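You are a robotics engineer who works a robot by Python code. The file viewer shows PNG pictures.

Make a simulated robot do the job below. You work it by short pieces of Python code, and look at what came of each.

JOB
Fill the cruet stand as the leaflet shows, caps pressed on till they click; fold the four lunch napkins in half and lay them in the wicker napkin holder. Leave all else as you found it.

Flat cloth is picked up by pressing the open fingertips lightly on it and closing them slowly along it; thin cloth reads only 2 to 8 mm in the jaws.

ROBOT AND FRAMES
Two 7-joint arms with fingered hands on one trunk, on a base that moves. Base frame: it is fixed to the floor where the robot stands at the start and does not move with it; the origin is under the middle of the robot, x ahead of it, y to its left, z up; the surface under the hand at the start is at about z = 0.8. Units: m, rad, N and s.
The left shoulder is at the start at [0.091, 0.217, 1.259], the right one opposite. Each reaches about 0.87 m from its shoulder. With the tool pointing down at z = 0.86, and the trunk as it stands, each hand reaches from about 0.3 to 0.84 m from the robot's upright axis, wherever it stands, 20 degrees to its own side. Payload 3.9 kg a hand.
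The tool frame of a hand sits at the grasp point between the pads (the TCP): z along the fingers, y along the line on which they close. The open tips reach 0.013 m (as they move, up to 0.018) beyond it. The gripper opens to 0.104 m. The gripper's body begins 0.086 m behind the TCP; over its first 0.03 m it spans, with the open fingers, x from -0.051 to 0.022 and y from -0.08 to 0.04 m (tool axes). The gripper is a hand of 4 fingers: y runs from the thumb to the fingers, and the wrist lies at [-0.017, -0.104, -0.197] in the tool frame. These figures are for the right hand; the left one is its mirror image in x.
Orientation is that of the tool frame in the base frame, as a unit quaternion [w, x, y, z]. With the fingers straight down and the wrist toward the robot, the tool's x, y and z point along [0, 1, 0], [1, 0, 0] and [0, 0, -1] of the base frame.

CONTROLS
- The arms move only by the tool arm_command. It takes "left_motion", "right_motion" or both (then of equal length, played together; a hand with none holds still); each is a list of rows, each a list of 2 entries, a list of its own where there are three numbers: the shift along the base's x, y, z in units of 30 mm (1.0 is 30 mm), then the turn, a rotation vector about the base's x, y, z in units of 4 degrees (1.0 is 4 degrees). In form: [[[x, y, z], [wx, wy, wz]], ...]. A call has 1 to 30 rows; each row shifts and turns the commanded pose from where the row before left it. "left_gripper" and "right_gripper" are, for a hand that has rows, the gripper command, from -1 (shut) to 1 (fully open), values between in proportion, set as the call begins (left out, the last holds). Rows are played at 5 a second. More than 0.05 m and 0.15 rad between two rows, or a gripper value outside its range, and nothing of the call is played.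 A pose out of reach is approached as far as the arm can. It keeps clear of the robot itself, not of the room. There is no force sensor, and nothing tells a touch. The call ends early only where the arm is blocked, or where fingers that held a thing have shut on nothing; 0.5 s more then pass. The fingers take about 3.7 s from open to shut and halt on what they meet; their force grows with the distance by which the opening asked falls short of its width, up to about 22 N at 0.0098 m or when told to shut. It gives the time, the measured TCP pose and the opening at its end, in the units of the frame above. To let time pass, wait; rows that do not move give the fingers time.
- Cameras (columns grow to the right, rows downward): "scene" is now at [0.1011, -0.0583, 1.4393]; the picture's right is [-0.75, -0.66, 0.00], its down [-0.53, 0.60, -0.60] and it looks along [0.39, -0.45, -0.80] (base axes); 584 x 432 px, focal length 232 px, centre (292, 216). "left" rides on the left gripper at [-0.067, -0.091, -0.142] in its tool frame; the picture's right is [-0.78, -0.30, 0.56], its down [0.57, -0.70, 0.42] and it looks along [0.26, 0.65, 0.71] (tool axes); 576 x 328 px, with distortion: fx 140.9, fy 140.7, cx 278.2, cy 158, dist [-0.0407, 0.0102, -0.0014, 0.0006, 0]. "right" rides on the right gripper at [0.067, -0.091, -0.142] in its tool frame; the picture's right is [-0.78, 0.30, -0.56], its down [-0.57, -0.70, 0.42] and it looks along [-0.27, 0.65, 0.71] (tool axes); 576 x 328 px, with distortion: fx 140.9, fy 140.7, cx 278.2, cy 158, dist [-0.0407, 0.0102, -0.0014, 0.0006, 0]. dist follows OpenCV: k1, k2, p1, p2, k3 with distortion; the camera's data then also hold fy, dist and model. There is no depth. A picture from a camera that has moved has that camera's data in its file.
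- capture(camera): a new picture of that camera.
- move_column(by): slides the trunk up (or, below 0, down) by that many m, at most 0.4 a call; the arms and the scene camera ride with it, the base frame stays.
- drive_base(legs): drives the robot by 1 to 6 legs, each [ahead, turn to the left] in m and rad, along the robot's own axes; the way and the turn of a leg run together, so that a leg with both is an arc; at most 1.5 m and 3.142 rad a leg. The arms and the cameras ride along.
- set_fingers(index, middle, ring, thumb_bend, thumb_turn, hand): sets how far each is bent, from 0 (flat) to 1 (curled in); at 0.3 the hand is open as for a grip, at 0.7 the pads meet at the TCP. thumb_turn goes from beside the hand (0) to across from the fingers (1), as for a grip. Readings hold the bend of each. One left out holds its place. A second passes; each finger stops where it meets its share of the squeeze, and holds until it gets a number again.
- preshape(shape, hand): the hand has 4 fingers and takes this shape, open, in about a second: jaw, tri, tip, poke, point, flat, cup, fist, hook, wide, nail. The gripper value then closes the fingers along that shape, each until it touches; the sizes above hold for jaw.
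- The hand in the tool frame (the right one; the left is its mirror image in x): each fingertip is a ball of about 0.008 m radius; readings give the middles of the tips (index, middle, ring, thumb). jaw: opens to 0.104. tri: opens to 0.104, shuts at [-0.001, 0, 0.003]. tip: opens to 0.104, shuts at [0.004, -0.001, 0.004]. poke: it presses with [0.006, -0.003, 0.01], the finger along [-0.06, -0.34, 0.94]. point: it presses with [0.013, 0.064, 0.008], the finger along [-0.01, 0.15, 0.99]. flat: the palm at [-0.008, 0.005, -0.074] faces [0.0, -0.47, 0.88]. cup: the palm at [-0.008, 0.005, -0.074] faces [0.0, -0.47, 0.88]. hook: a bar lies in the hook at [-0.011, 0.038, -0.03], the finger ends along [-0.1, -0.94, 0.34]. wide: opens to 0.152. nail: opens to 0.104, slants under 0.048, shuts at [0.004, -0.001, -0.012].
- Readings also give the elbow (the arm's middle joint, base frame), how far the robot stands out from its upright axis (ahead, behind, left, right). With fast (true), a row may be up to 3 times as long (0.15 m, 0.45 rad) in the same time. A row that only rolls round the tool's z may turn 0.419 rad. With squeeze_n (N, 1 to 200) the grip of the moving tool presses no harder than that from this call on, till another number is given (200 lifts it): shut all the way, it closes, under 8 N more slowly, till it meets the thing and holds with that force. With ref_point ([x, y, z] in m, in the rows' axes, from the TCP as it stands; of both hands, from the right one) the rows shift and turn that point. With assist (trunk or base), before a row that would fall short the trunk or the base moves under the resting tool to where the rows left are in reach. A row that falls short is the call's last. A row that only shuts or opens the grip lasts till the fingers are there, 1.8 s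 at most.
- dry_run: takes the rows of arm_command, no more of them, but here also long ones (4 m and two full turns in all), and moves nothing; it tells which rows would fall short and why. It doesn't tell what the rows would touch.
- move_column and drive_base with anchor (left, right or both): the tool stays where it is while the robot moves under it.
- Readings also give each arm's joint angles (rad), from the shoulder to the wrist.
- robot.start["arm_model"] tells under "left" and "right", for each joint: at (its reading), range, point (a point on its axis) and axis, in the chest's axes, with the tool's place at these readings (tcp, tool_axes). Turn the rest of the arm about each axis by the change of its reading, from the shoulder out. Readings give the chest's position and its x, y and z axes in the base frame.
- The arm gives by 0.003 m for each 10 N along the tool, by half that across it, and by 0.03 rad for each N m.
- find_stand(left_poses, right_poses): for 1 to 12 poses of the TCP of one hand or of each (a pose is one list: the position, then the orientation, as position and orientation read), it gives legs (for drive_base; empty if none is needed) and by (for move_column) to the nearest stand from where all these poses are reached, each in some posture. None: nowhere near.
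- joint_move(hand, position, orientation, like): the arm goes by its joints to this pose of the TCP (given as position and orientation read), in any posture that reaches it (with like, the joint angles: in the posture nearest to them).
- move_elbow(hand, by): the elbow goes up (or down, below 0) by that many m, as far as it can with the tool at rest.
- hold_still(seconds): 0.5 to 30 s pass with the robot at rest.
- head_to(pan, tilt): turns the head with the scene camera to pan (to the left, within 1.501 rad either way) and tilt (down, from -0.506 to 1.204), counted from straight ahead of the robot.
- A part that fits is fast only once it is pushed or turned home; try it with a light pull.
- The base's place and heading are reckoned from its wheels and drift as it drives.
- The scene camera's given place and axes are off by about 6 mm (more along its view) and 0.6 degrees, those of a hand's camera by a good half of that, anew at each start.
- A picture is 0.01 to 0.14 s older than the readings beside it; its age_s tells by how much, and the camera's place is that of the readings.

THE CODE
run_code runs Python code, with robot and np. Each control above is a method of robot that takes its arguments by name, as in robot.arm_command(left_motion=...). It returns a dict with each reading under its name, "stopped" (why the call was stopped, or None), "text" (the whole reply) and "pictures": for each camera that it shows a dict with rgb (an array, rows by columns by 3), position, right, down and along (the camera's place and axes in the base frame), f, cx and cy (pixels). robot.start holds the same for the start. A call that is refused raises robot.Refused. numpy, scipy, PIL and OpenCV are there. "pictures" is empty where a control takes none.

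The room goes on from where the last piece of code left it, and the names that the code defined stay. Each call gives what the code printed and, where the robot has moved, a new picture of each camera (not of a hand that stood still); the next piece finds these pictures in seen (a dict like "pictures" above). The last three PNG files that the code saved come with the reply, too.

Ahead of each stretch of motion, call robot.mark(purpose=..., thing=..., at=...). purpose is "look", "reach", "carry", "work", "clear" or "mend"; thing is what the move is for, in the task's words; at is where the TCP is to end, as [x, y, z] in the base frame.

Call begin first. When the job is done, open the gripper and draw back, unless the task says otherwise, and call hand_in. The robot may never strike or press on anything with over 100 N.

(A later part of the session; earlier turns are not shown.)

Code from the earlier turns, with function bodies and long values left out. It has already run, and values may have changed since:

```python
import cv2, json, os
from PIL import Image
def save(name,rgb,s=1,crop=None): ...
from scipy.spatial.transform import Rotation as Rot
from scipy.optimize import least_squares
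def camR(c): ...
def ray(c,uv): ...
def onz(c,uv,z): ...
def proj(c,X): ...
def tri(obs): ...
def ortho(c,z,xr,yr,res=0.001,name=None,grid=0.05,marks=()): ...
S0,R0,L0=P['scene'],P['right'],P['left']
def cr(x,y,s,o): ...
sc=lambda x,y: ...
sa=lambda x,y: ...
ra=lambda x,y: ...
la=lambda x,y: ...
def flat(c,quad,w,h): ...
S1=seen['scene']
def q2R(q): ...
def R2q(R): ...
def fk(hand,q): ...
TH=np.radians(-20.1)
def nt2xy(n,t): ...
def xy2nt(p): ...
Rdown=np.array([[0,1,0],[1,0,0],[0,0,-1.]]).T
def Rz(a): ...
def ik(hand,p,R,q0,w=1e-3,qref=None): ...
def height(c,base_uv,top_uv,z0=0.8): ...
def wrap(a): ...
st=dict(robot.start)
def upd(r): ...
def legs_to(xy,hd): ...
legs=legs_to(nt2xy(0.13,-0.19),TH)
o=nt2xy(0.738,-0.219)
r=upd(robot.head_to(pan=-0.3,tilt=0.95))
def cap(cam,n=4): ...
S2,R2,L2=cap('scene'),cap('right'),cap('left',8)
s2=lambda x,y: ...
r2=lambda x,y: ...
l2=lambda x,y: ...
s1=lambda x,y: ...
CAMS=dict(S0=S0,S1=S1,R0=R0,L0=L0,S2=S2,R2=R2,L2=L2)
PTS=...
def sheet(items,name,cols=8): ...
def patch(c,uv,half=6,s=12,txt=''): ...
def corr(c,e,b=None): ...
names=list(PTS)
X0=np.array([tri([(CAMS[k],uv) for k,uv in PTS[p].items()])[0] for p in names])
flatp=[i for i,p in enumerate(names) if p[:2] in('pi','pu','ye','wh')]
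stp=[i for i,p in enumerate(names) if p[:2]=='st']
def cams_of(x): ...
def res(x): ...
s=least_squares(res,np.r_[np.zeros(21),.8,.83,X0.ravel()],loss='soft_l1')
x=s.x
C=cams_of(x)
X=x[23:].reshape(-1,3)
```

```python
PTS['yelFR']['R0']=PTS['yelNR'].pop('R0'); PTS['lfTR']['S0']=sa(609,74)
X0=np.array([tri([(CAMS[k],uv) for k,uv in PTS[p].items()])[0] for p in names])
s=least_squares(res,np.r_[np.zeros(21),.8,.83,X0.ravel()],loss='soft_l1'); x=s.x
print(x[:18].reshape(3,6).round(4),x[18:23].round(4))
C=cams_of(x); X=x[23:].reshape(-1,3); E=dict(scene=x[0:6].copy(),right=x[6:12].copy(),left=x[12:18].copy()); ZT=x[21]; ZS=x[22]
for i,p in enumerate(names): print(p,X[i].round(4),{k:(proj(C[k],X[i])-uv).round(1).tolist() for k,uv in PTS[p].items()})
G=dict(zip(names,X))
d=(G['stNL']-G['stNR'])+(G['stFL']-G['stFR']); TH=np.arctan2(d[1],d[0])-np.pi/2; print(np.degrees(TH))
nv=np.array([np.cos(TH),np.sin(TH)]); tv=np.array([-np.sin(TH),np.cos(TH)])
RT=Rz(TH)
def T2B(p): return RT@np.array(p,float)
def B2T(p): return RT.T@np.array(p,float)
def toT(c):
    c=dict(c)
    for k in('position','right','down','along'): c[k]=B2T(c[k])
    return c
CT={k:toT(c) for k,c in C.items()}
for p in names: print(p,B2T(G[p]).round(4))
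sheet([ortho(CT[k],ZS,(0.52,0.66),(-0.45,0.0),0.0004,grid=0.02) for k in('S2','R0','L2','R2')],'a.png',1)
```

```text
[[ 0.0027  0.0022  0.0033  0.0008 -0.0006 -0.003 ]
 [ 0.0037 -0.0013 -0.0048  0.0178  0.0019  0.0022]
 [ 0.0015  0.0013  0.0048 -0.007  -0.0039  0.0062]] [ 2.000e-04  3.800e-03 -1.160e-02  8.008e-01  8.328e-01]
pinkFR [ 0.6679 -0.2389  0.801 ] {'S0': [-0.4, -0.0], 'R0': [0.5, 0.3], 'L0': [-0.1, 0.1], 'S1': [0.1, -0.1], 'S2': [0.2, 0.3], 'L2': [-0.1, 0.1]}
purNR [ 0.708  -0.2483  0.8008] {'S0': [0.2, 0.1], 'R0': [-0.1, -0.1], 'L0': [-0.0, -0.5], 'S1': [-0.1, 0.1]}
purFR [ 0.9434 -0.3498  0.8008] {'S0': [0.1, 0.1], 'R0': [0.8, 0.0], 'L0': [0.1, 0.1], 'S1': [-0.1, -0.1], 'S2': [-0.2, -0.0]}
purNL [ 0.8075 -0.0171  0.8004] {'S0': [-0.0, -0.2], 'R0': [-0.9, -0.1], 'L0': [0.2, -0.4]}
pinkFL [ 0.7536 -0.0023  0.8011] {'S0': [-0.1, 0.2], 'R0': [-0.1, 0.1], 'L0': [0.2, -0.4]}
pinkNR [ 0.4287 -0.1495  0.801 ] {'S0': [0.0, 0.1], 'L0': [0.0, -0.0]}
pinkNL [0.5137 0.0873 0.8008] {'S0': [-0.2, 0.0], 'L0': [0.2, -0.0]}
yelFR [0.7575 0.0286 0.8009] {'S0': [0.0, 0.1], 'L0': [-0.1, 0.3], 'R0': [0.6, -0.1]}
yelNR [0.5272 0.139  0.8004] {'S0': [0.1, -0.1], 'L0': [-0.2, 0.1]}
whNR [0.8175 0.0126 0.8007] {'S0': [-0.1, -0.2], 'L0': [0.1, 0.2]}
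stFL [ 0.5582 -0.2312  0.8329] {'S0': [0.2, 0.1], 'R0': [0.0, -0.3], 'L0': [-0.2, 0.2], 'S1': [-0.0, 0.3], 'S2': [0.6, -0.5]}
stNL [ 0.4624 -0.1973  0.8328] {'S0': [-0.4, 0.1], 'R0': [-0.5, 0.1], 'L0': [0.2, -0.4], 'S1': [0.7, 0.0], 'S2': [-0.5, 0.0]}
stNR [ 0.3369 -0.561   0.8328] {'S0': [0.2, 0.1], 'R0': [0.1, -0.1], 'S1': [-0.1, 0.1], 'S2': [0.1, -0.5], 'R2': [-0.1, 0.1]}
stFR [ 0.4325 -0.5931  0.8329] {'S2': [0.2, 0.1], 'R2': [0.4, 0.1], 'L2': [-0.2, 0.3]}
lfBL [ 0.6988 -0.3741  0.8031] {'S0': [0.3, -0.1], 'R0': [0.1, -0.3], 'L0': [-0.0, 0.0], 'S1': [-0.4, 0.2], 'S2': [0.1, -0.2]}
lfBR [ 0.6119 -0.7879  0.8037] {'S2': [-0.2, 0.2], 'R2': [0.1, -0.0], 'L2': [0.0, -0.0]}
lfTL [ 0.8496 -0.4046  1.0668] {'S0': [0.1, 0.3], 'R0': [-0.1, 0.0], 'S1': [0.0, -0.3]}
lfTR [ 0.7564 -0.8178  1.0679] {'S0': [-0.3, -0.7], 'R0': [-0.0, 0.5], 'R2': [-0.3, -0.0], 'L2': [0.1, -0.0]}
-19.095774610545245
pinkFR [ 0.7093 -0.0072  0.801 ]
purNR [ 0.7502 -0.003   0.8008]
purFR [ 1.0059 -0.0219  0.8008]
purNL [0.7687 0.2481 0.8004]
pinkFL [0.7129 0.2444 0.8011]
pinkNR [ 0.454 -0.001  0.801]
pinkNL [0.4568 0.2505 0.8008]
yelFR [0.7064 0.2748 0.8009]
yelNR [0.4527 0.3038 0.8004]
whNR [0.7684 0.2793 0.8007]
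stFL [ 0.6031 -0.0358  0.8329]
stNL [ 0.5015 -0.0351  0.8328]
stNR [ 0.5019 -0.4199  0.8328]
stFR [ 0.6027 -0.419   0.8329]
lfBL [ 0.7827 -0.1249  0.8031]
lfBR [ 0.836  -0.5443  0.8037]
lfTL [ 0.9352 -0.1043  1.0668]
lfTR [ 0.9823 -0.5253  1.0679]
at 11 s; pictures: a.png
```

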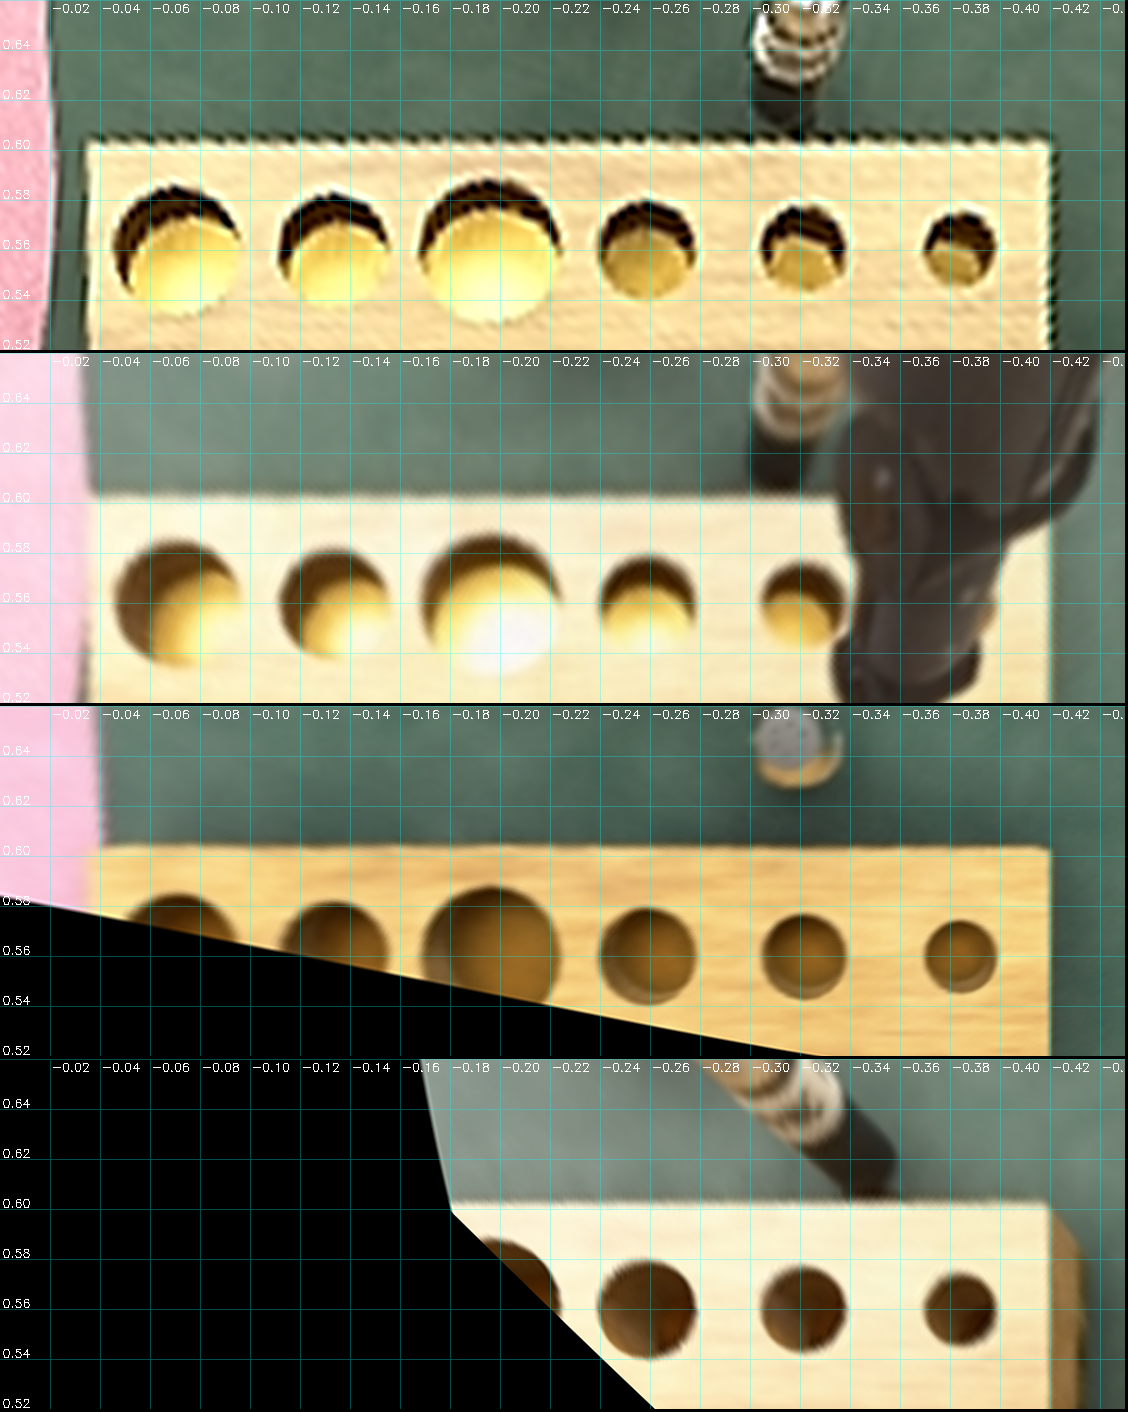

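```python
HOLE={k:np.array([0.560,-0.0713-0.0626*i]) for i,k in enumerate(['oil','vin','mus','salt','pep','tooth'])}
HD=dict(oil=.051,vin=.044,mus=.056,salt=.039,pep=.034,tooth=.029)
def vview(c,X,hw=0.045,hh=0.07,res=0.0004,circles=(),pts=(),txt=''):
    X=np.array(X,float); p=np.array(c['position']); a=X-p; D=np.linalg.norm(a); a/=D
    r=np.cross(a,[0,0,1.]); r/=np.linalg.norm(r); u=np.cross(r,a)
    xs=np.arange(-hw,hw,res); ys=np.arange(hh,-hh,-res)
    W=X+xs[None,:,None]*r+ys[:,None,None]*u
    uv=proj(c,W).astype(np.float32); im=cv2.remap(c['rgb'],uv[...,0],uv[...,1],cv2.INTER_CUBIC)
    def pp(Q):
        q=np.array(Q)-p; k=D/(q@a); return np.stack([(k*(q@r)+hw)/res,(hh-k*(q@u))/res],-1)
    for cc in circles:
        cx,cy,cz,rr=cc[:4]; t=np.linspace(0,2*np.pi,40,endpoint=False)
        for q in pp(np.stack([cx+rr*np.cos(t),cy+rr*np.sin(t),cz+0*t],-1)): cv2.circle(im,(int(round(q[0])),int(round(q[1]))),0,cc[4] if len(cc)>4 else (0,255,255),-1 if res>0.0003 else 2)
    for Q in pts:
        q=pp(Q); cv2.drawMarker(im,(int(round(q[0])),int(round(q[1]))),(255,0,255),cv2.MARKER_CROSS,10,1)
    cv2.putText(im,txt,(2,12),0,.45,(255,255,255),1)
    return im
s2t=CT['S2']
print('oil top',tri([(CT['S2'],s2(337,489)),(CT['S0'],sa(434,546)),(CT['S1'],s1(556,604)),(CT['L2'],l2(180,853))]))
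print('pep top',tri([(CT['S2'],s2(509,597)),(CT['S0'],sa(595,619)),(CT['R2'],r2(546,203)),(CT['L2'],l2(441,942))]))
print('vin top',tri([(CT['S2'],s2(1134,586)),(CT['S0'],sa(1099,536)),(CT['R2'],r2(1054,771))]))
print('lid knob',tri([(CT['S2'],s2(851,594)),(CT['S0'],sa(867,592)),(CT['R2'],r2(876,564)),(CT['L2'],l2(1125,786)),(CT['R0'],ra(753,933))]))
print('vcap knob',tri([(CT['S2'],s2(1008,568)),(CT['S0'],sa(987,559)),(CT['R2'],r2(1020,684)),(CT['R0'],ra(846,1075))]))
print('ocap knob',tri([(CT['S2'],s2(1226,614)),(CT['S0'],sa(1163,567))]))
print('mus top',tri([(CT['S0'],sa(1088,416)),(CT['R0'],ra(1049,1140))]))
print('basket rim',[onz(s2t,s2(*p),0.845).round(3) for p in[(806,420),(1198,328),(982,106)]],'foot',onz(s2t,s2(803,474),0.801).round(3))
print(tri([(CT['S2'],s2(982,107)),(CT['S0'],sa(925,215))]) if 0 else '', tri([(CT['S2'],s2(808,424)),(CT['L2'],l2(785,497)),(CT['R2'],r2(1010,465))]))
```

```text
oil top (array([ 0.7259, -0.2386,  0.9098]), [array([0.1, 0.1]), array([ 0.2, -0.4]), array([-0.5,  0.3]), array([-0.2, -0. ])])
pep top (array([ 0.6444, -0.3188,  0.8688]), [array([-0. ,  0.1]), array([-0.1, -0.1]), array([0.4, 0.1]), array([0.1, 0.3])])
vin top (array([ 0.5106, -0.6557,  0.8987]), [array([0.2, 0.3]), array([-0.2, -0.1]), array([ 0.2, -0.1])])
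lid knob (array([ 0.6003, -0.5344,  0.8298]), [array([0.1, 0.4]), array([0.1, 0.2]), array([ 0.2, -0.1]), array([-1.7,  0.2]), array([ 0.8, -0.2])])
vcap knob (array([ 0.585 , -0.6419,  0.8279]), [array([0.1, 0.8]), array([0.1, 0.2]), array([ 0.2, -0.1]), array([ 0.7, -0.8])])
ocap knob (array([ 0.5086, -0.7546,  0.8289]), [array([0., 0.]), array([-0.,  0.])])
mus top (array([ 0.6469, -0.7917,  0.8688]), [array([0.2, 0.5]), array([ 0.5, -0.6])])
basket rim [array([ 0.741, -0.567,  0.845]), array([ 0.73 , -0.889,  0.845]), array([ 1.048, -0.891,  0.845])] foot [ 0.729 -0.566  0.801]
 (array([ 0.7318, -0.5648,  0.8453]), [array([0.2, 1. ]), array([-1.1,  1.9]), array([ 2. , -1.1])])
at 11 s; pictures: none, as the robot has not moved
```

```python
OB=dict(oil=[0.7259,-0.2386],vin=[0.5106,-0.6557],mus=[0.6469,-0.7917],pep=[0.6444,-0.3188],lid=[0.6003,-0.5344],vcap=[0.585,-0.6419],ocap=[0.5086,-0.7546])
PROF=dict(oil=[(0,.023),(.08,.023),(.109,.009)],vin=[(0,.0195),(.07,.0195),(.098,.008)],mus=[(0,.025),(.05,.025),(.067,.018)],pep=[(0,.0145),(.068,.0135)],
 lid=[(0,.025),(.016,.025),(.029,.007)],vcap=[(0,.012),(.016,.012),(.028,.007)],ocap=[(0,.013),(.016,.013),(.029,.007)])
def circ(o,xy=None,z0=None):
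    xy=OB[o] if xy is None else xy; z0=ZT if z0 is None else z0
    return [(xy[0],xy[1],z0+h,r) for h,r in PROF[o]]
def ov(o,k,**kw): return vview(CT[k],[*OB[o],ZT+PROF[o][-1][0]/2],circles=circ(o),txt=o+' '+k,**kw)
sheet([ov(o,k) for o,ks in dict(oil=['S0','S2','L0','R2'],vin=['S0','S2','R2'],mus=['S0','R0'],pep=['S2','R2','L2']).items() for k in ks],'a.png',6)
sheet([ov(o,k,hw=.036,hh=.036,res=.00025) for o,ks in dict(lid=['S2','R0','R2','L2'],vcap=['S0','S2','R0','R2'],ocap=['S0','S2']).items() for k in ks],'b.png',4)
```

```text
at 11 s; pictures: a.png, b.png
```

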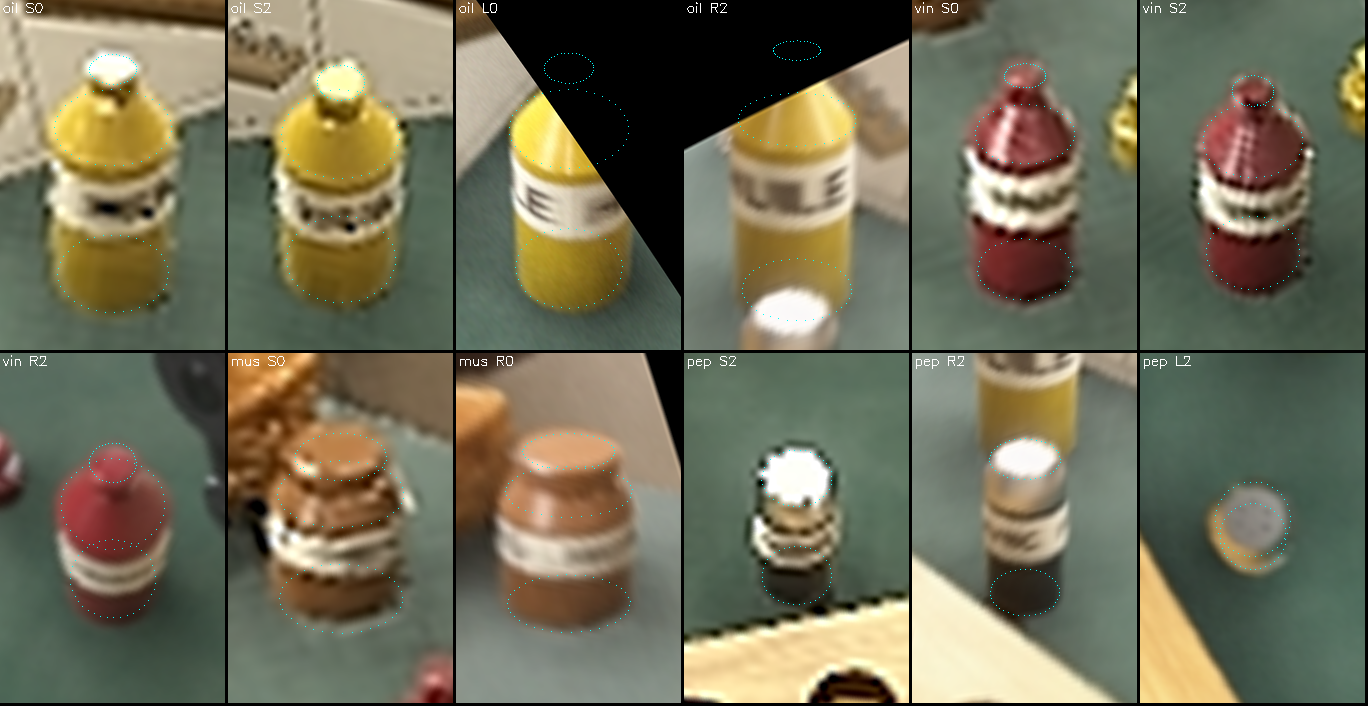

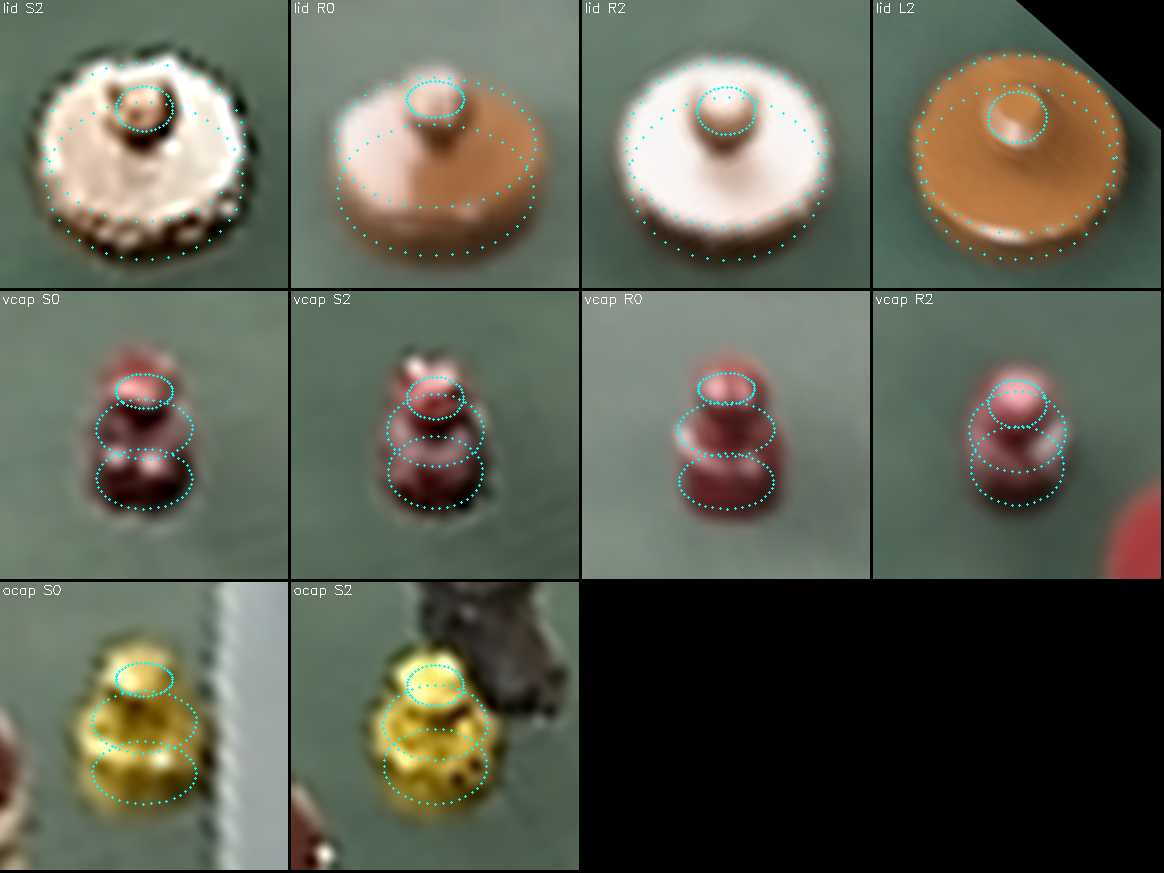

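```python
from scipy.spatial.transform import Slerp
from scipy.ndimage import gaussian_filter1d
def pose(h): return B2T(st[h+'_position']), RT.T@q2R(st[h+'_orientation']).as_matrix()
def ori(yaw=0,roll=0,pitch=0):
    # degrees, table frame: yaw about z, roll about the hand's forward axis, pitch about its sideways axis
    return Rz(np.radians(yaw))@Rot.from_euler('x',roll,degrees=True).as_matrix()@Rot.from_euler('y',pitch,degrees=True).as_matrix()@Rdown
def dense(p0,R0_,wps,blend=0.012,L=0.25):
    Ps=[np.array(p0,float)];Rs=[R0_]
    for w in wps:
        if len(w)==2: Ps.append(np.array(w[0],float));Rs.append(w[1])
        else: Ps.append(np.array(w,float));Rs.append(Rs[-1])
    Ps=np.array(Ps);Rr=Rot.from_matrix(np.array(Rs))
    seg=[max(np.linalg.norm(Ps[i+1]-Ps[i]),L*(Rr[i+1]*Rr[i].inv()).magnitude(),1e-5) for i in range(len(Ps)-1)]
    S=np.r_[0,np.cumsum(seg)]; s=np.linspace(0,S[-1],400)
    Q=np.stack([np.interp(s,S,Ps[:,k]) for k in range(3)],-1)
    if blend and len(Ps)>2:
        ext=np.r_[2*Q[0]-Q[:0:-1],Q,2*Q[-1]-Q[-2::-1]]; Q=gaussian_filter1d(ext,min(blend/(s[1]-s[0]),90),axis=0)[399:799]
    return s,Q,Slerp(S,Rr)
def nrows(Ltot,v): return int(max(2,np.ceil(Ltot/(v*0.2)*1.25)))
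def ease(n):
    w=np.minimum(1,np.minimum(np.arange(n)+1,n-np.arange(n))/max(1.0,min(3,n/3+.5))); return np.r_[0,np.cumsum(w)]/w.sum()
def torows(Q,Rs):
    return [[(T2B(Q[i+1]-Q[i])/0.03).tolist(),(T2B((Rs[i+1]*Rs[i].inv()).as_rotvec())/np.radians(4)).tolist()] for i in range(len(Q)-1)]
def plan(paths,v=0.18,n=None,blend=0.012,starts={}):
    D={h:dense(*(starts.get(h) or pose(h)),w,blend) for h,w in paths.items()}
    n=n or nrows(max(d[0][-1] for d in D.values()),v)
    while True:
        u=ease(n); out={}
        for h,(s,Q,sl) in D.items():
            ss=np.clip(u*s[-1],0,sl.times[-1]); out[h]=torows(np.stack([np.interp(ss,s,Q[:,k]) for k in range(3)],-1),sl(ss))
        if all(np.linalg.norm(r[0])*.03<.049 and np.linalg.norm(r[1])*np.radians(4)<.145 for rows in out.values() for r in rows): return out
        n+=1
def gv(w): return float(np.clip(2*w/0.104-1,-1,1))
def show(h=None):
    for k in ([h] if h else ['left','right']):
        p,R=pose(k); print(k,'t',st['time'],'pos',p.round(4),'rot',np.degrees(Rot.from_matrix(R@Rdown.T).as_rotvec()).round(1),'w',st[k+'_width'],'q',np.round(st[k+'_joint angles'],2).tolist())
def go(left=None,right=None,lw=None,rw=None,v=0.18,n=None,blend=0.012,dry=False,hold=0,starts={},**kw):
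    paths={h:w for h,w in(('left',left),('right',right)) if w is not None}
    rows=plan(paths,v,n,blend,starts)
    for h in rows: rows[h]+= [[[0,0,0],[0,0,0]]]*hold
    N=len(next(iter(rows.values())))
    d=robot.dry_run(**{h+'_motion':r for h,r in rows.items()}) if N<=30 else robot.dry_run(**{h+'_motion':r for h,r in plan(paths,v,30,blend,starts).items()})
    if dry or 'fall short' in d['text']:
        print('DRY',N,d['text'][:700]); 
        if not dry: raise RuntimeError('would fall short')
        return d
    for i in range(0,N,30):
        a={h+'_motion':r[i:i+30] for h,r in rows.items()}
        if i==0:
            if lw is not None: a['left_gripper']=gv(lw)
            if rw is not None: a['right_gripper']=gv(rw)
        r=upd(robot.arm_command(**a,**kw))
        if r.get('stopped'): break
    for h in rows: show(h)
    return r
def grip(h,w,n=1,**kw):
    hs=[h] if isinstance(h,str) else h; a={}
    for k in hs: a[k+'_motion']=[[[0,0,0],[0,0,0]]]*n; a[k+'_gripper']=gv(w)
    r=upd(robot.arm_command(**a,**kw))
    for k in hs: print(k,'t',st['time'],'w',st[k+'_width'],st[k+'_fingertips'])
    return r
def mark(p,thing,at): robot.mark(purpose=p,thing=thing,at=[float(a) for a in T2B(at).round(4)])
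def look(cam,n=4):
    c=toT(corr(cap(cam,n),E[cam]))
    if cam!='scene': c['tool']=pose(cam); c['tips']=np.array(st[cam+'_fingertips'])
    return c
PROF.update(oil=[(0,.024),(.075,.024),(.109,.009)],vin=[(0,.0205),(.068,.0205),(.098,.008)],mus=[(0,.0265),(.045,.0265),(.067,.02)],pep=[(0,.0155),(.068,.0135)],
 lid=[(0,.026),(.014,.026),(.029,.008)],vcap=[(0,.013),(.016,.013),(.028,.008)],ocap=[(0,.015),(.016,.015),(.029,.008)])
show()
o=OB['oil']; hh=HOLE['oil']
go(left=[([*o,.94],ori()),[*o,.86],[*o,.91],[*hh,.91],[*hh,.87]],dry=True)
mark('reach','oil bottle',[*o,.86])
upd(robot.preshape(shape='tri',hand='left')); print(st['left_fingertips'],st['left_bend'])
go(left=[([*o,.99],ori()),[*o,.93]],lw=0.085)
print(st['left_fingertips'])
L3=look('left',8)
```

```text
left t 10.5 pos [ 0.7173 -0.2874  1.0417] rot [-0.4 -0.1 -2.4] w 0.1036 q [1.51, 0.58, -1.25, 1.43, -2.14, 1.33, -1.92]
right t 10.5 pos [ 0.4885 -0.6422  0.9684] rot [-0.1  0.3 -2.5] w 0.1036 q [-0.2, 2.56, -0.56, 2.13, -2.15, -0.13, -1.82]
DRY 19 every row is in reach
left fingertips at the last pose, as now bent (base frame): [[0.558, -0.281, 0.867], [0.566, -0.259, 0.866], [0.574, -0.237, 0.87], [0.449, -0.23, 0.869]]
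[[-0.0122, 0.0594, 0.0033], [0.011, 0.0604, 0.0041], [0.0297, -0.0072, -0.0508], [0.0005, -0.0605, 0.001]] [0.3, 0.3, 0.93, 0.3, 0.98]
left t 12.9 pos [ 0.7257 -0.2383  0.9297] rot [ 0.2  0.1 -0. ] w 0.086 q [1.35, 0.62, -1.37, 1.44, -2.28, 1.18, -1.83]
[[-0.0104, 0.0502, 0.0058], [0.011, 0.0501, 0.0044], [0.0297, -0.0071, -0.0541], [0.0, -0.0507, 0.0033]]
at 13 s; pictures: scene, left
```

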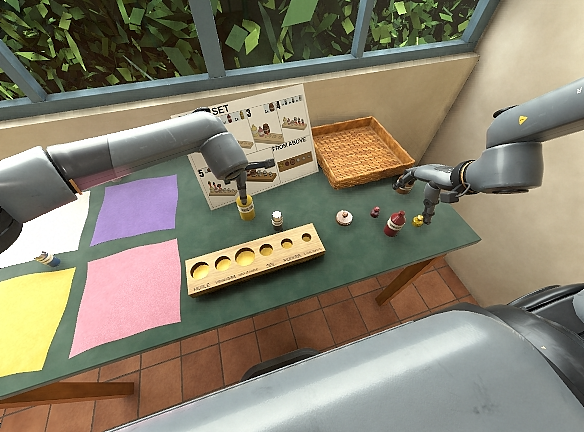

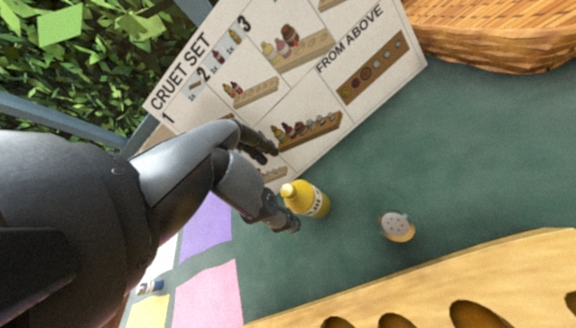

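```python
def tipsW(c): return c['tool'][0]+c['tips']@c['tool'][1].T
def balls(c): return [(*p,0.008,(255,0,255)) for p in tipsW(c)]
a=vview(L3,[*OB['oil'],.88],hw=.09,hh=.09,res=.0003,circles=circ('oil')+balls(L3),pts=tipsW(L3))
b=vview(L3,[*OB['pep'],.84],hw=.09,hh=.09,res=.0003,circles=circ('pep'))
sheet([a,b],'a.png',2)
ortho(L3,ZS,(0.52,0.66),(-0.45,0.0),0.0004,'b.png',grid=0.02);
save('c.png',L3['rgb'],4,(130,0,440,220))
```

```text
at 13 s; pictures: a.png, b.png, c.png
```

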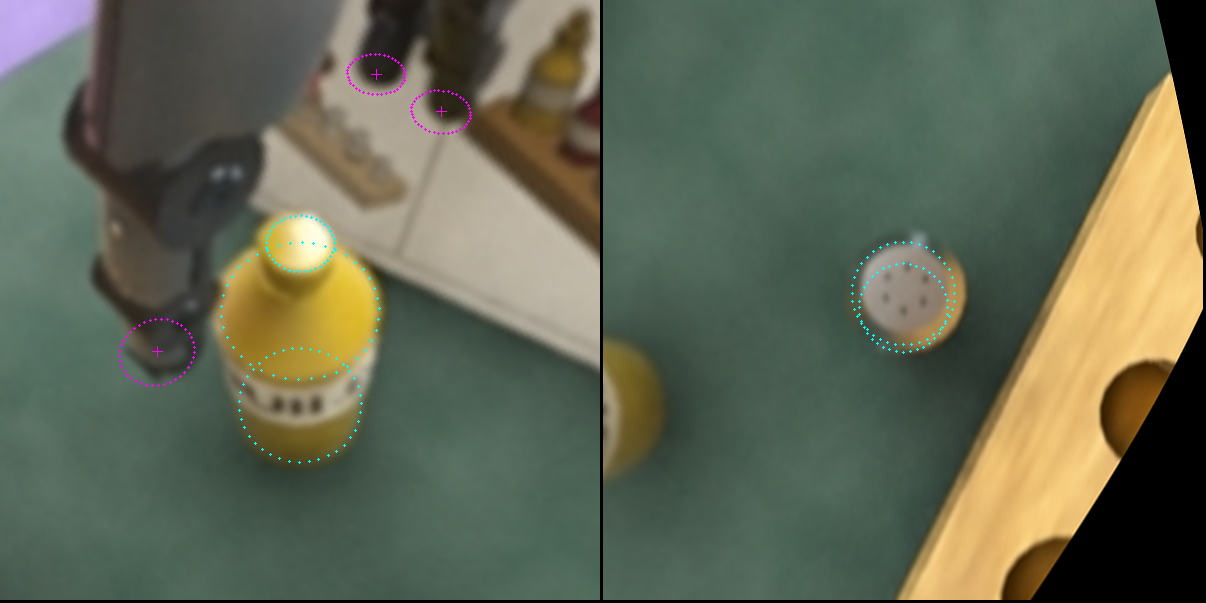

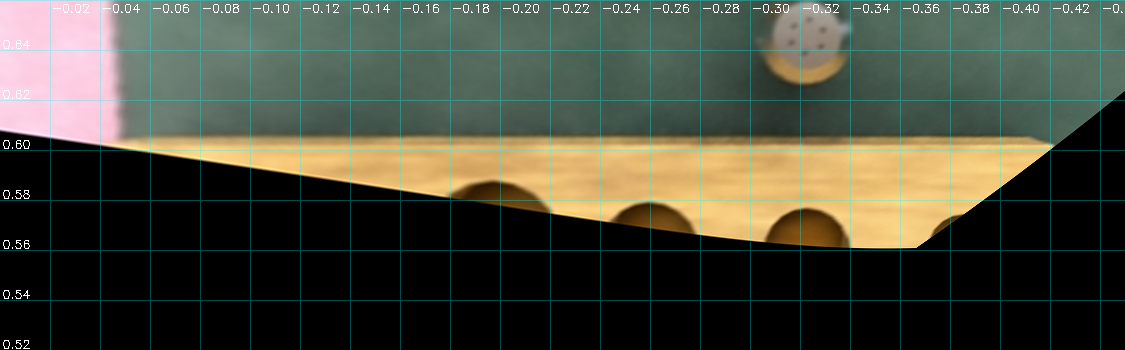

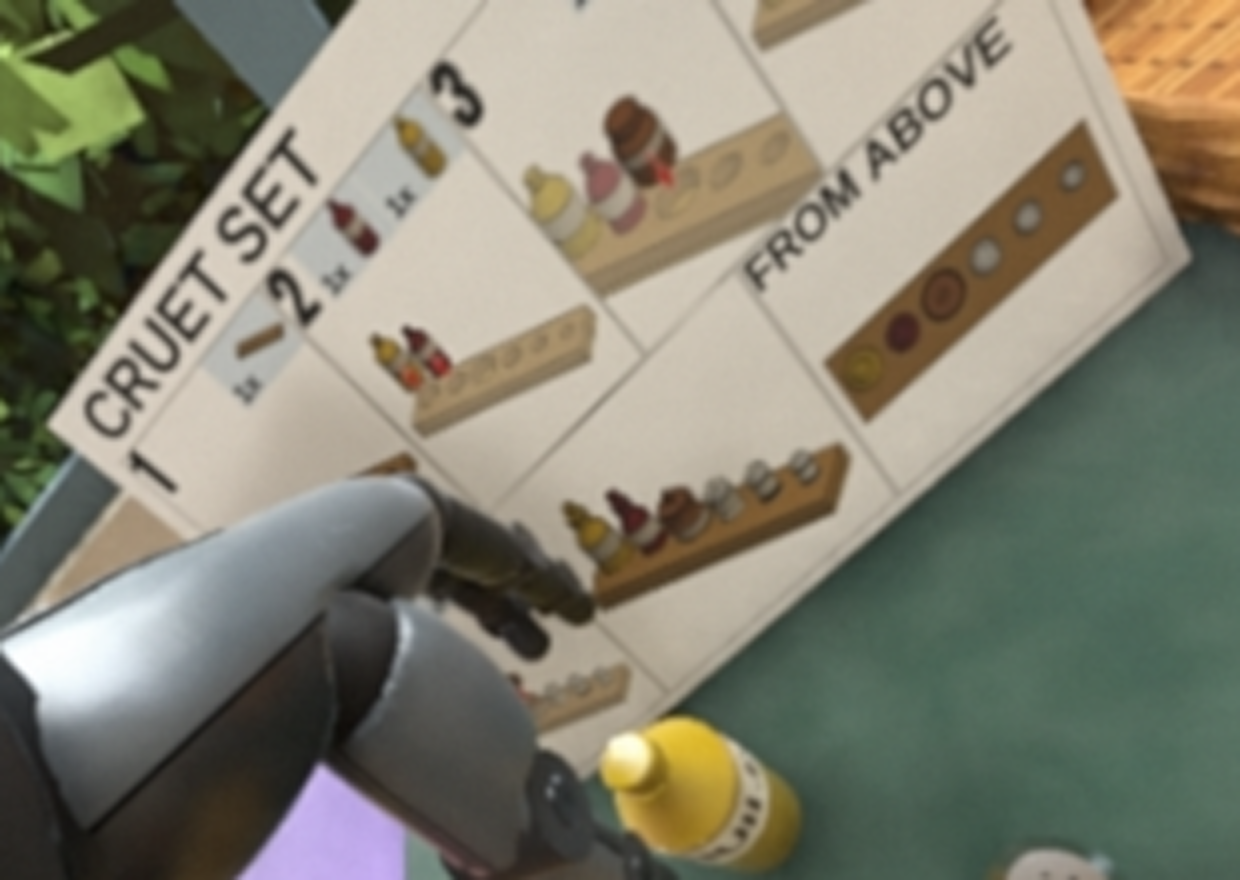

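```python
o=OB['oil']
go(left=[([o[0]-.0005,o[1],.860],ori())],lw=0.068,v=0.12)
L4=look('left',6)
grip('left',0,squeeze_n=12)
L5=look('left',6); show('left')
sheet([vview(c,[*o,.85],hw=.07,hh=.08,res=.00025,circles=circ('oil'),pts=tipsW(c)) for c in(L4,L5)],'a.png',2)
```

```text
left t 14.4 pos [ 0.7256 -0.2396  0.8604] rot [-0.4 -0.1  0.1] w 0.0696 q [1.27, 0.54, -1.44, 1.34, -2.38, 1.07, -1.78]
left t 16.9 w 0.0348 [[-0.0084, 0.0184, 0.0042], [0.0109, 0.0165, 0.0041], [0.0301, -0.0071, -0.06], [0.0006, -0.0389, 0.0031]]
left t 16.9 pos [ 0.7261 -0.2394  0.8604] rot [-0.4 -0.1  0.1] w 0.0348 q [1.27, 0.54, -1.43, 1.34, -2.38, 1.07, -1.78]
at 17 s; pictures: scene, left, a.png
```

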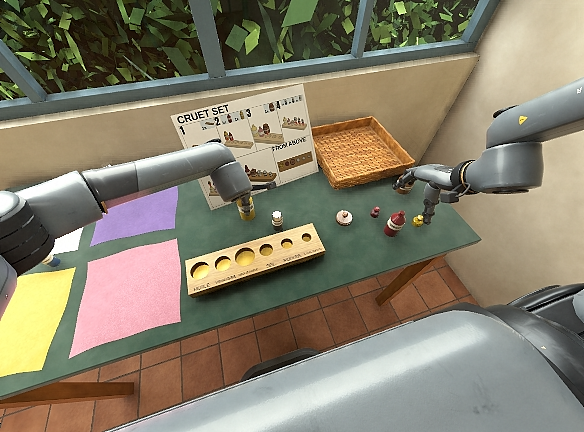

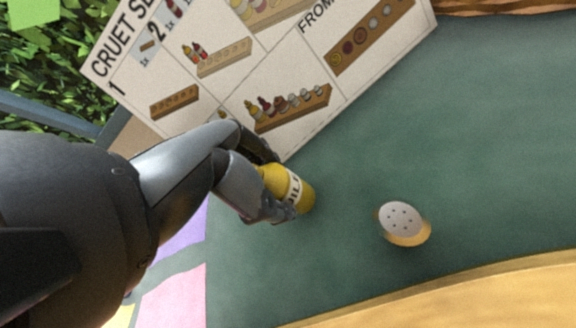

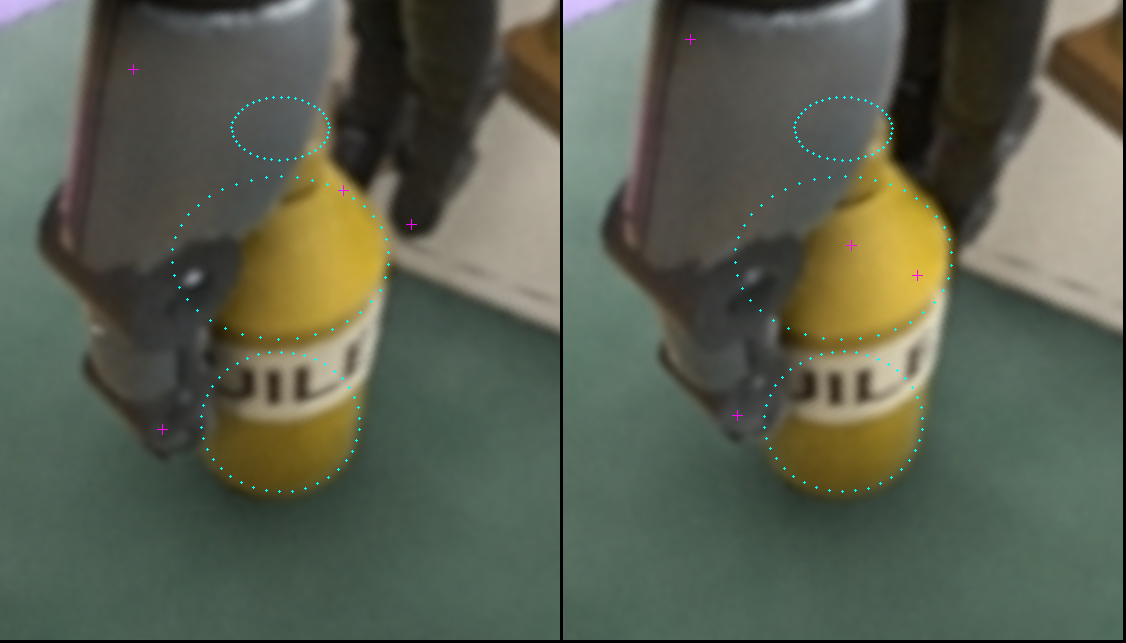

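```python
print(st['left_bend'])
print(robot.capture(camera='left')['text'][:600])
R3=look('right',6); S3=look('scene',4)
g=lambda im:(255*(im/255.)**0.55).astype(np.uint8)
sheet([g(vview(c,[*o,.875],hw=.07,hh=.07,res=.0002,pts=tipsW(c))) for c in(L4,L5)],'a.png',2)
sheet([g(vview(c,[*o,.875],hw=.09,hh=.09,res=.0003,pts=tipsW(L5),circles=circ('oil'))) for c in(R3,S3)],'b.png',2)
```

```text
[0.61, 0.63, 0.99, 0.5, 1.0]
taken
at 17 s; pictures: a.png, b.png
```

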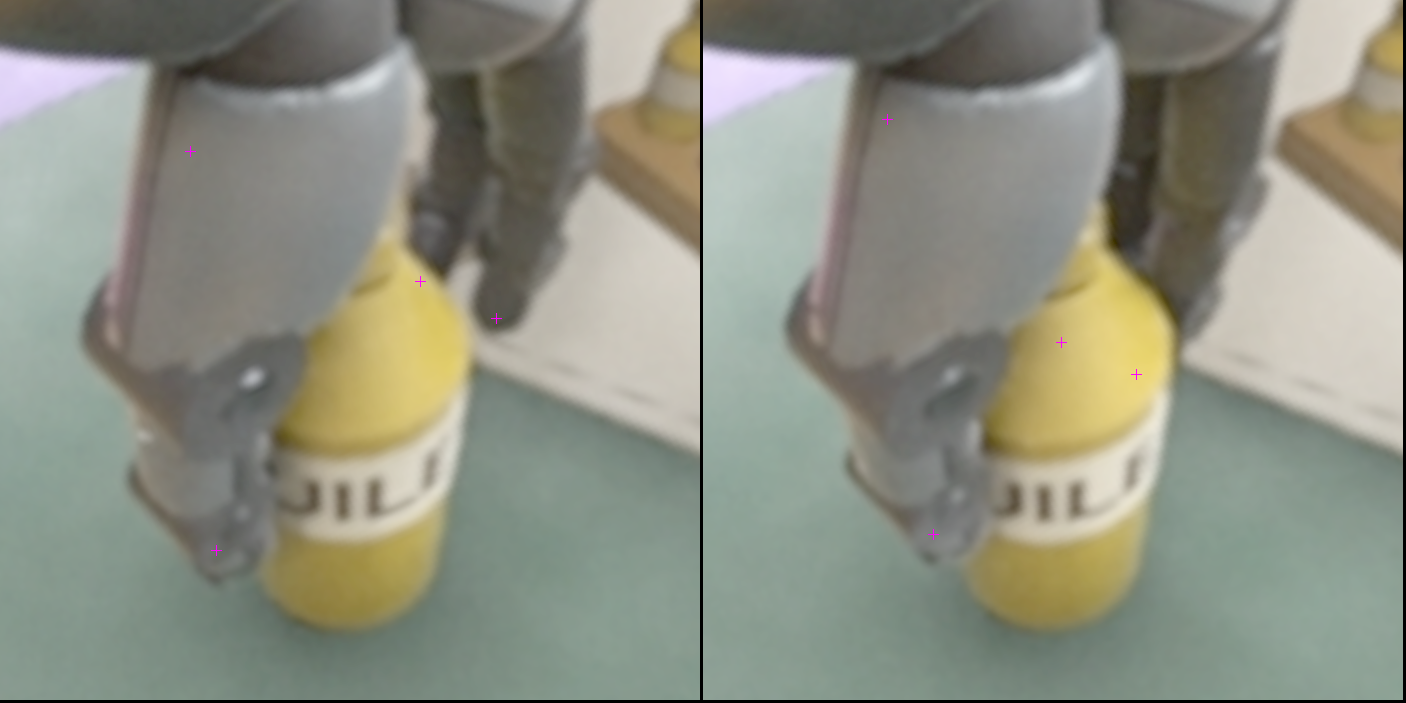

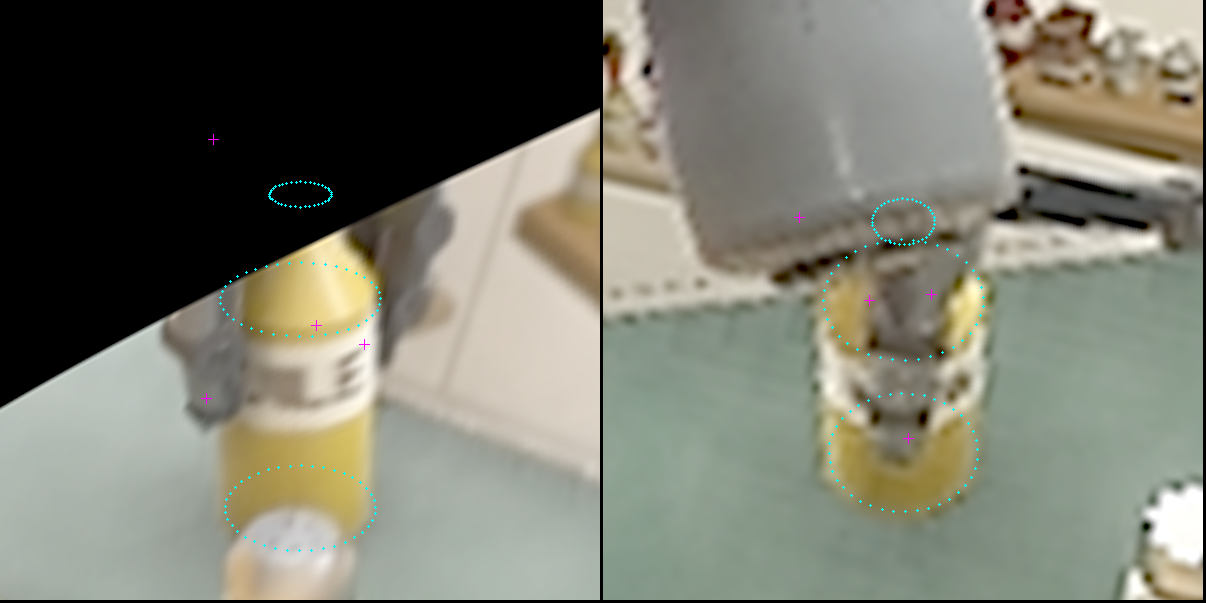

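```python
hh=HOLE['oil']; p,_=pose('left'); off=p[:2]-o
mark('carry','oil bottle',[*hh,.872])
go(left=[([*p[:2],.915],ori()),[*(hh+off),.915],[*(hh+off),.900]],v=0.14,blend=0.008)
print(st['left_fingertips'])
L6=look('left',8); S4=look('scene',4)
def holec(k,z=None): return [(*HOLE[k],ZS if z is None else z,HD[k]/2,(255,0,0))]
p6,_=pose('left'); dz=p6[2]-p[2]
sheet([vview(c,[*hh,.86],hw=.06,hh=.07,res=.0002,circles=circ('oil',p6[:2]-off,ZT+dz)+holec('oil')) for c in(L6,S4)],'a.png',2)
```

```text
left t 20.1 pos [ 0.5604 -0.0715  0.8996] rot [-0.1  0.3 -0. ] w 0.034 q [1.17, 1.28, -1.48, 2.27, -2.5, 1.16, -1.57]
[[-0.0075, 0.0185, 0.0048], [0.0109, 0.0165, 0.0041], [0.0301, -0.0039, -0.0631], [0.0006, -0.0389, 0.0031]]
at 20 s; pictures: scene, left, a.png
```

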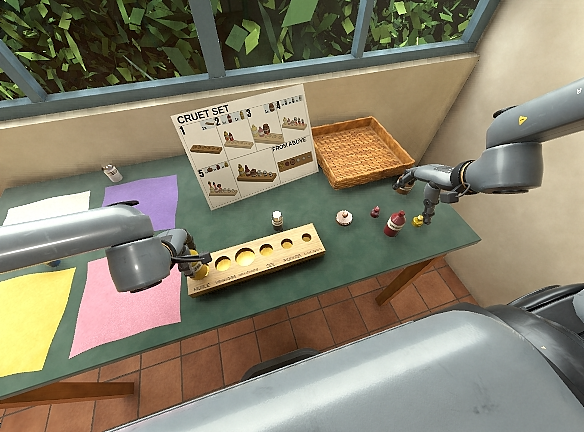

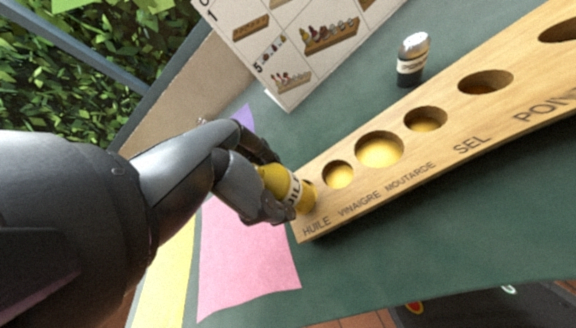

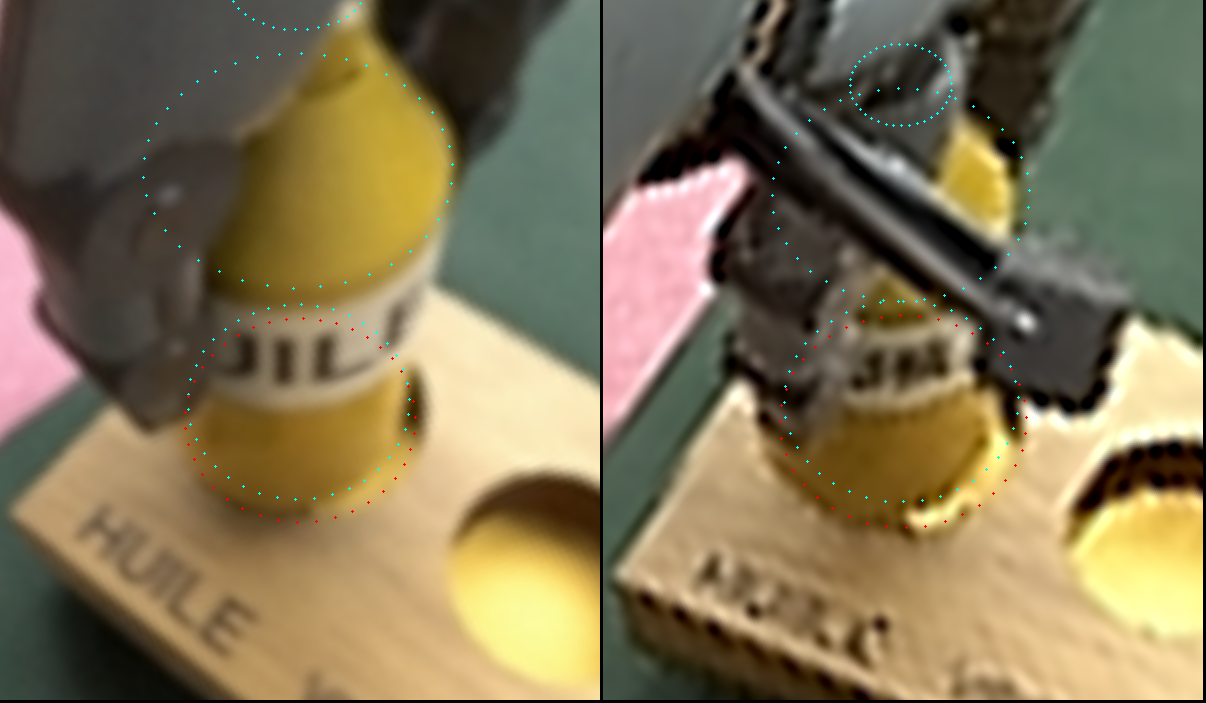

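```python
def toolcam(c):
    p,R=c['tool']; M=Rdown@R.T; d=dict(c)   # frame: TCP at origin, x forward, y left, z up
    d['position']=M@(c['position']-p)
    for k in('right','down','along'): d[k]=M@c[k]
    return d
def gridim(im,step=50):
    im=im.copy()
    for x in range(0,im.shape[1],step):
        for y in range(0,im.shape[0],step): cv2.drawMarker(im,(x,y),(0,255,0),cv2.MARKER_CROSS,3,1)
    return im
a,b=[vview(toolcam(c),[0,0,-.025],hw=.04,hh=.06,res=.000125) for c in(L5,L6)]
sheet([g(a),g(b)],'a.png',2)
```

```text
at 20 s; pictures: a.png
```

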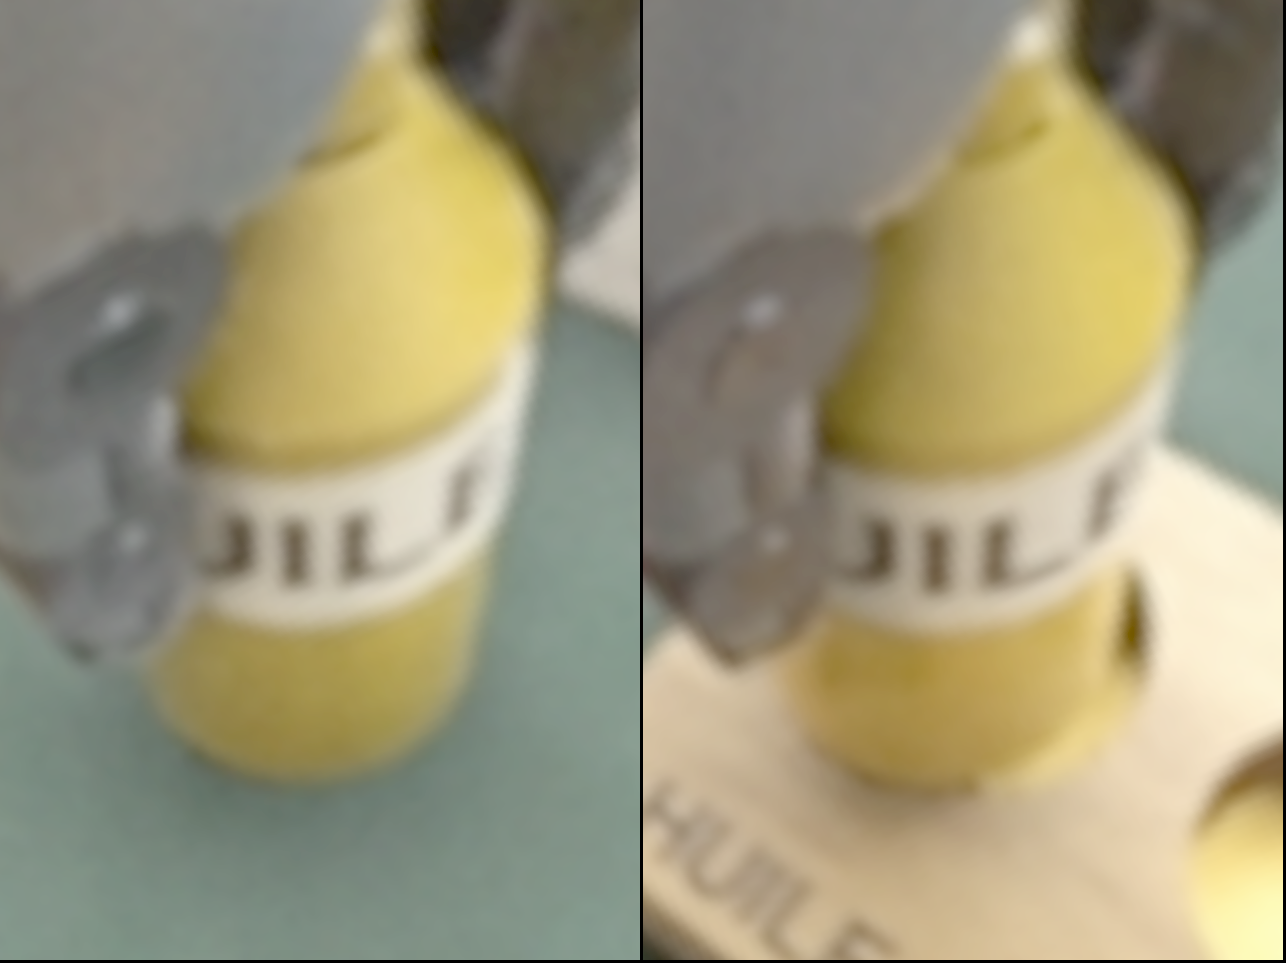

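```python
p6,_=pose('left')
go(left=[(p6+[.0020,-.0013,-.004],ori(pitch=-2.3))],n=3)
L7=look('left',8); S5=look('scene',4)
def oview(c,xy,z,hw=.04,res=.000125,circles=(),gam=True):
    im=ortho(c,z,(xy[0]-hw,xy[0]+hw),(xy[1]-hw,xy[1]+hw),res,grid=0)
    if gam: im=g(im)
    for cx,cy,r,col in circles:
        for t in np.linspace(0,2*np.pi,48,endpoint=False):
            cv2.circle(im,(int(round((xy[1]+hw-cy-r*np.sin(t))/res)),int(round((xy[0]+hw-cx-r*np.cos(t))/res))),1,col,-1)
    return im
sheet([oview(c,hh,ZS,circles=[(*hh,HD['oil']/2,(255,0,0))]) for c in(L7,S5)],'a.png',2)
```

```text
left t 21.1 pos [ 0.5614 -0.0727  0.8958] rot [ 0.1 -2.3 -0. ] w 0.034 q [1.15, 1.27, -1.49, 2.29, -2.58, 1.18, -1.52]
at 21 s; pictures: scene, left, a.png
```

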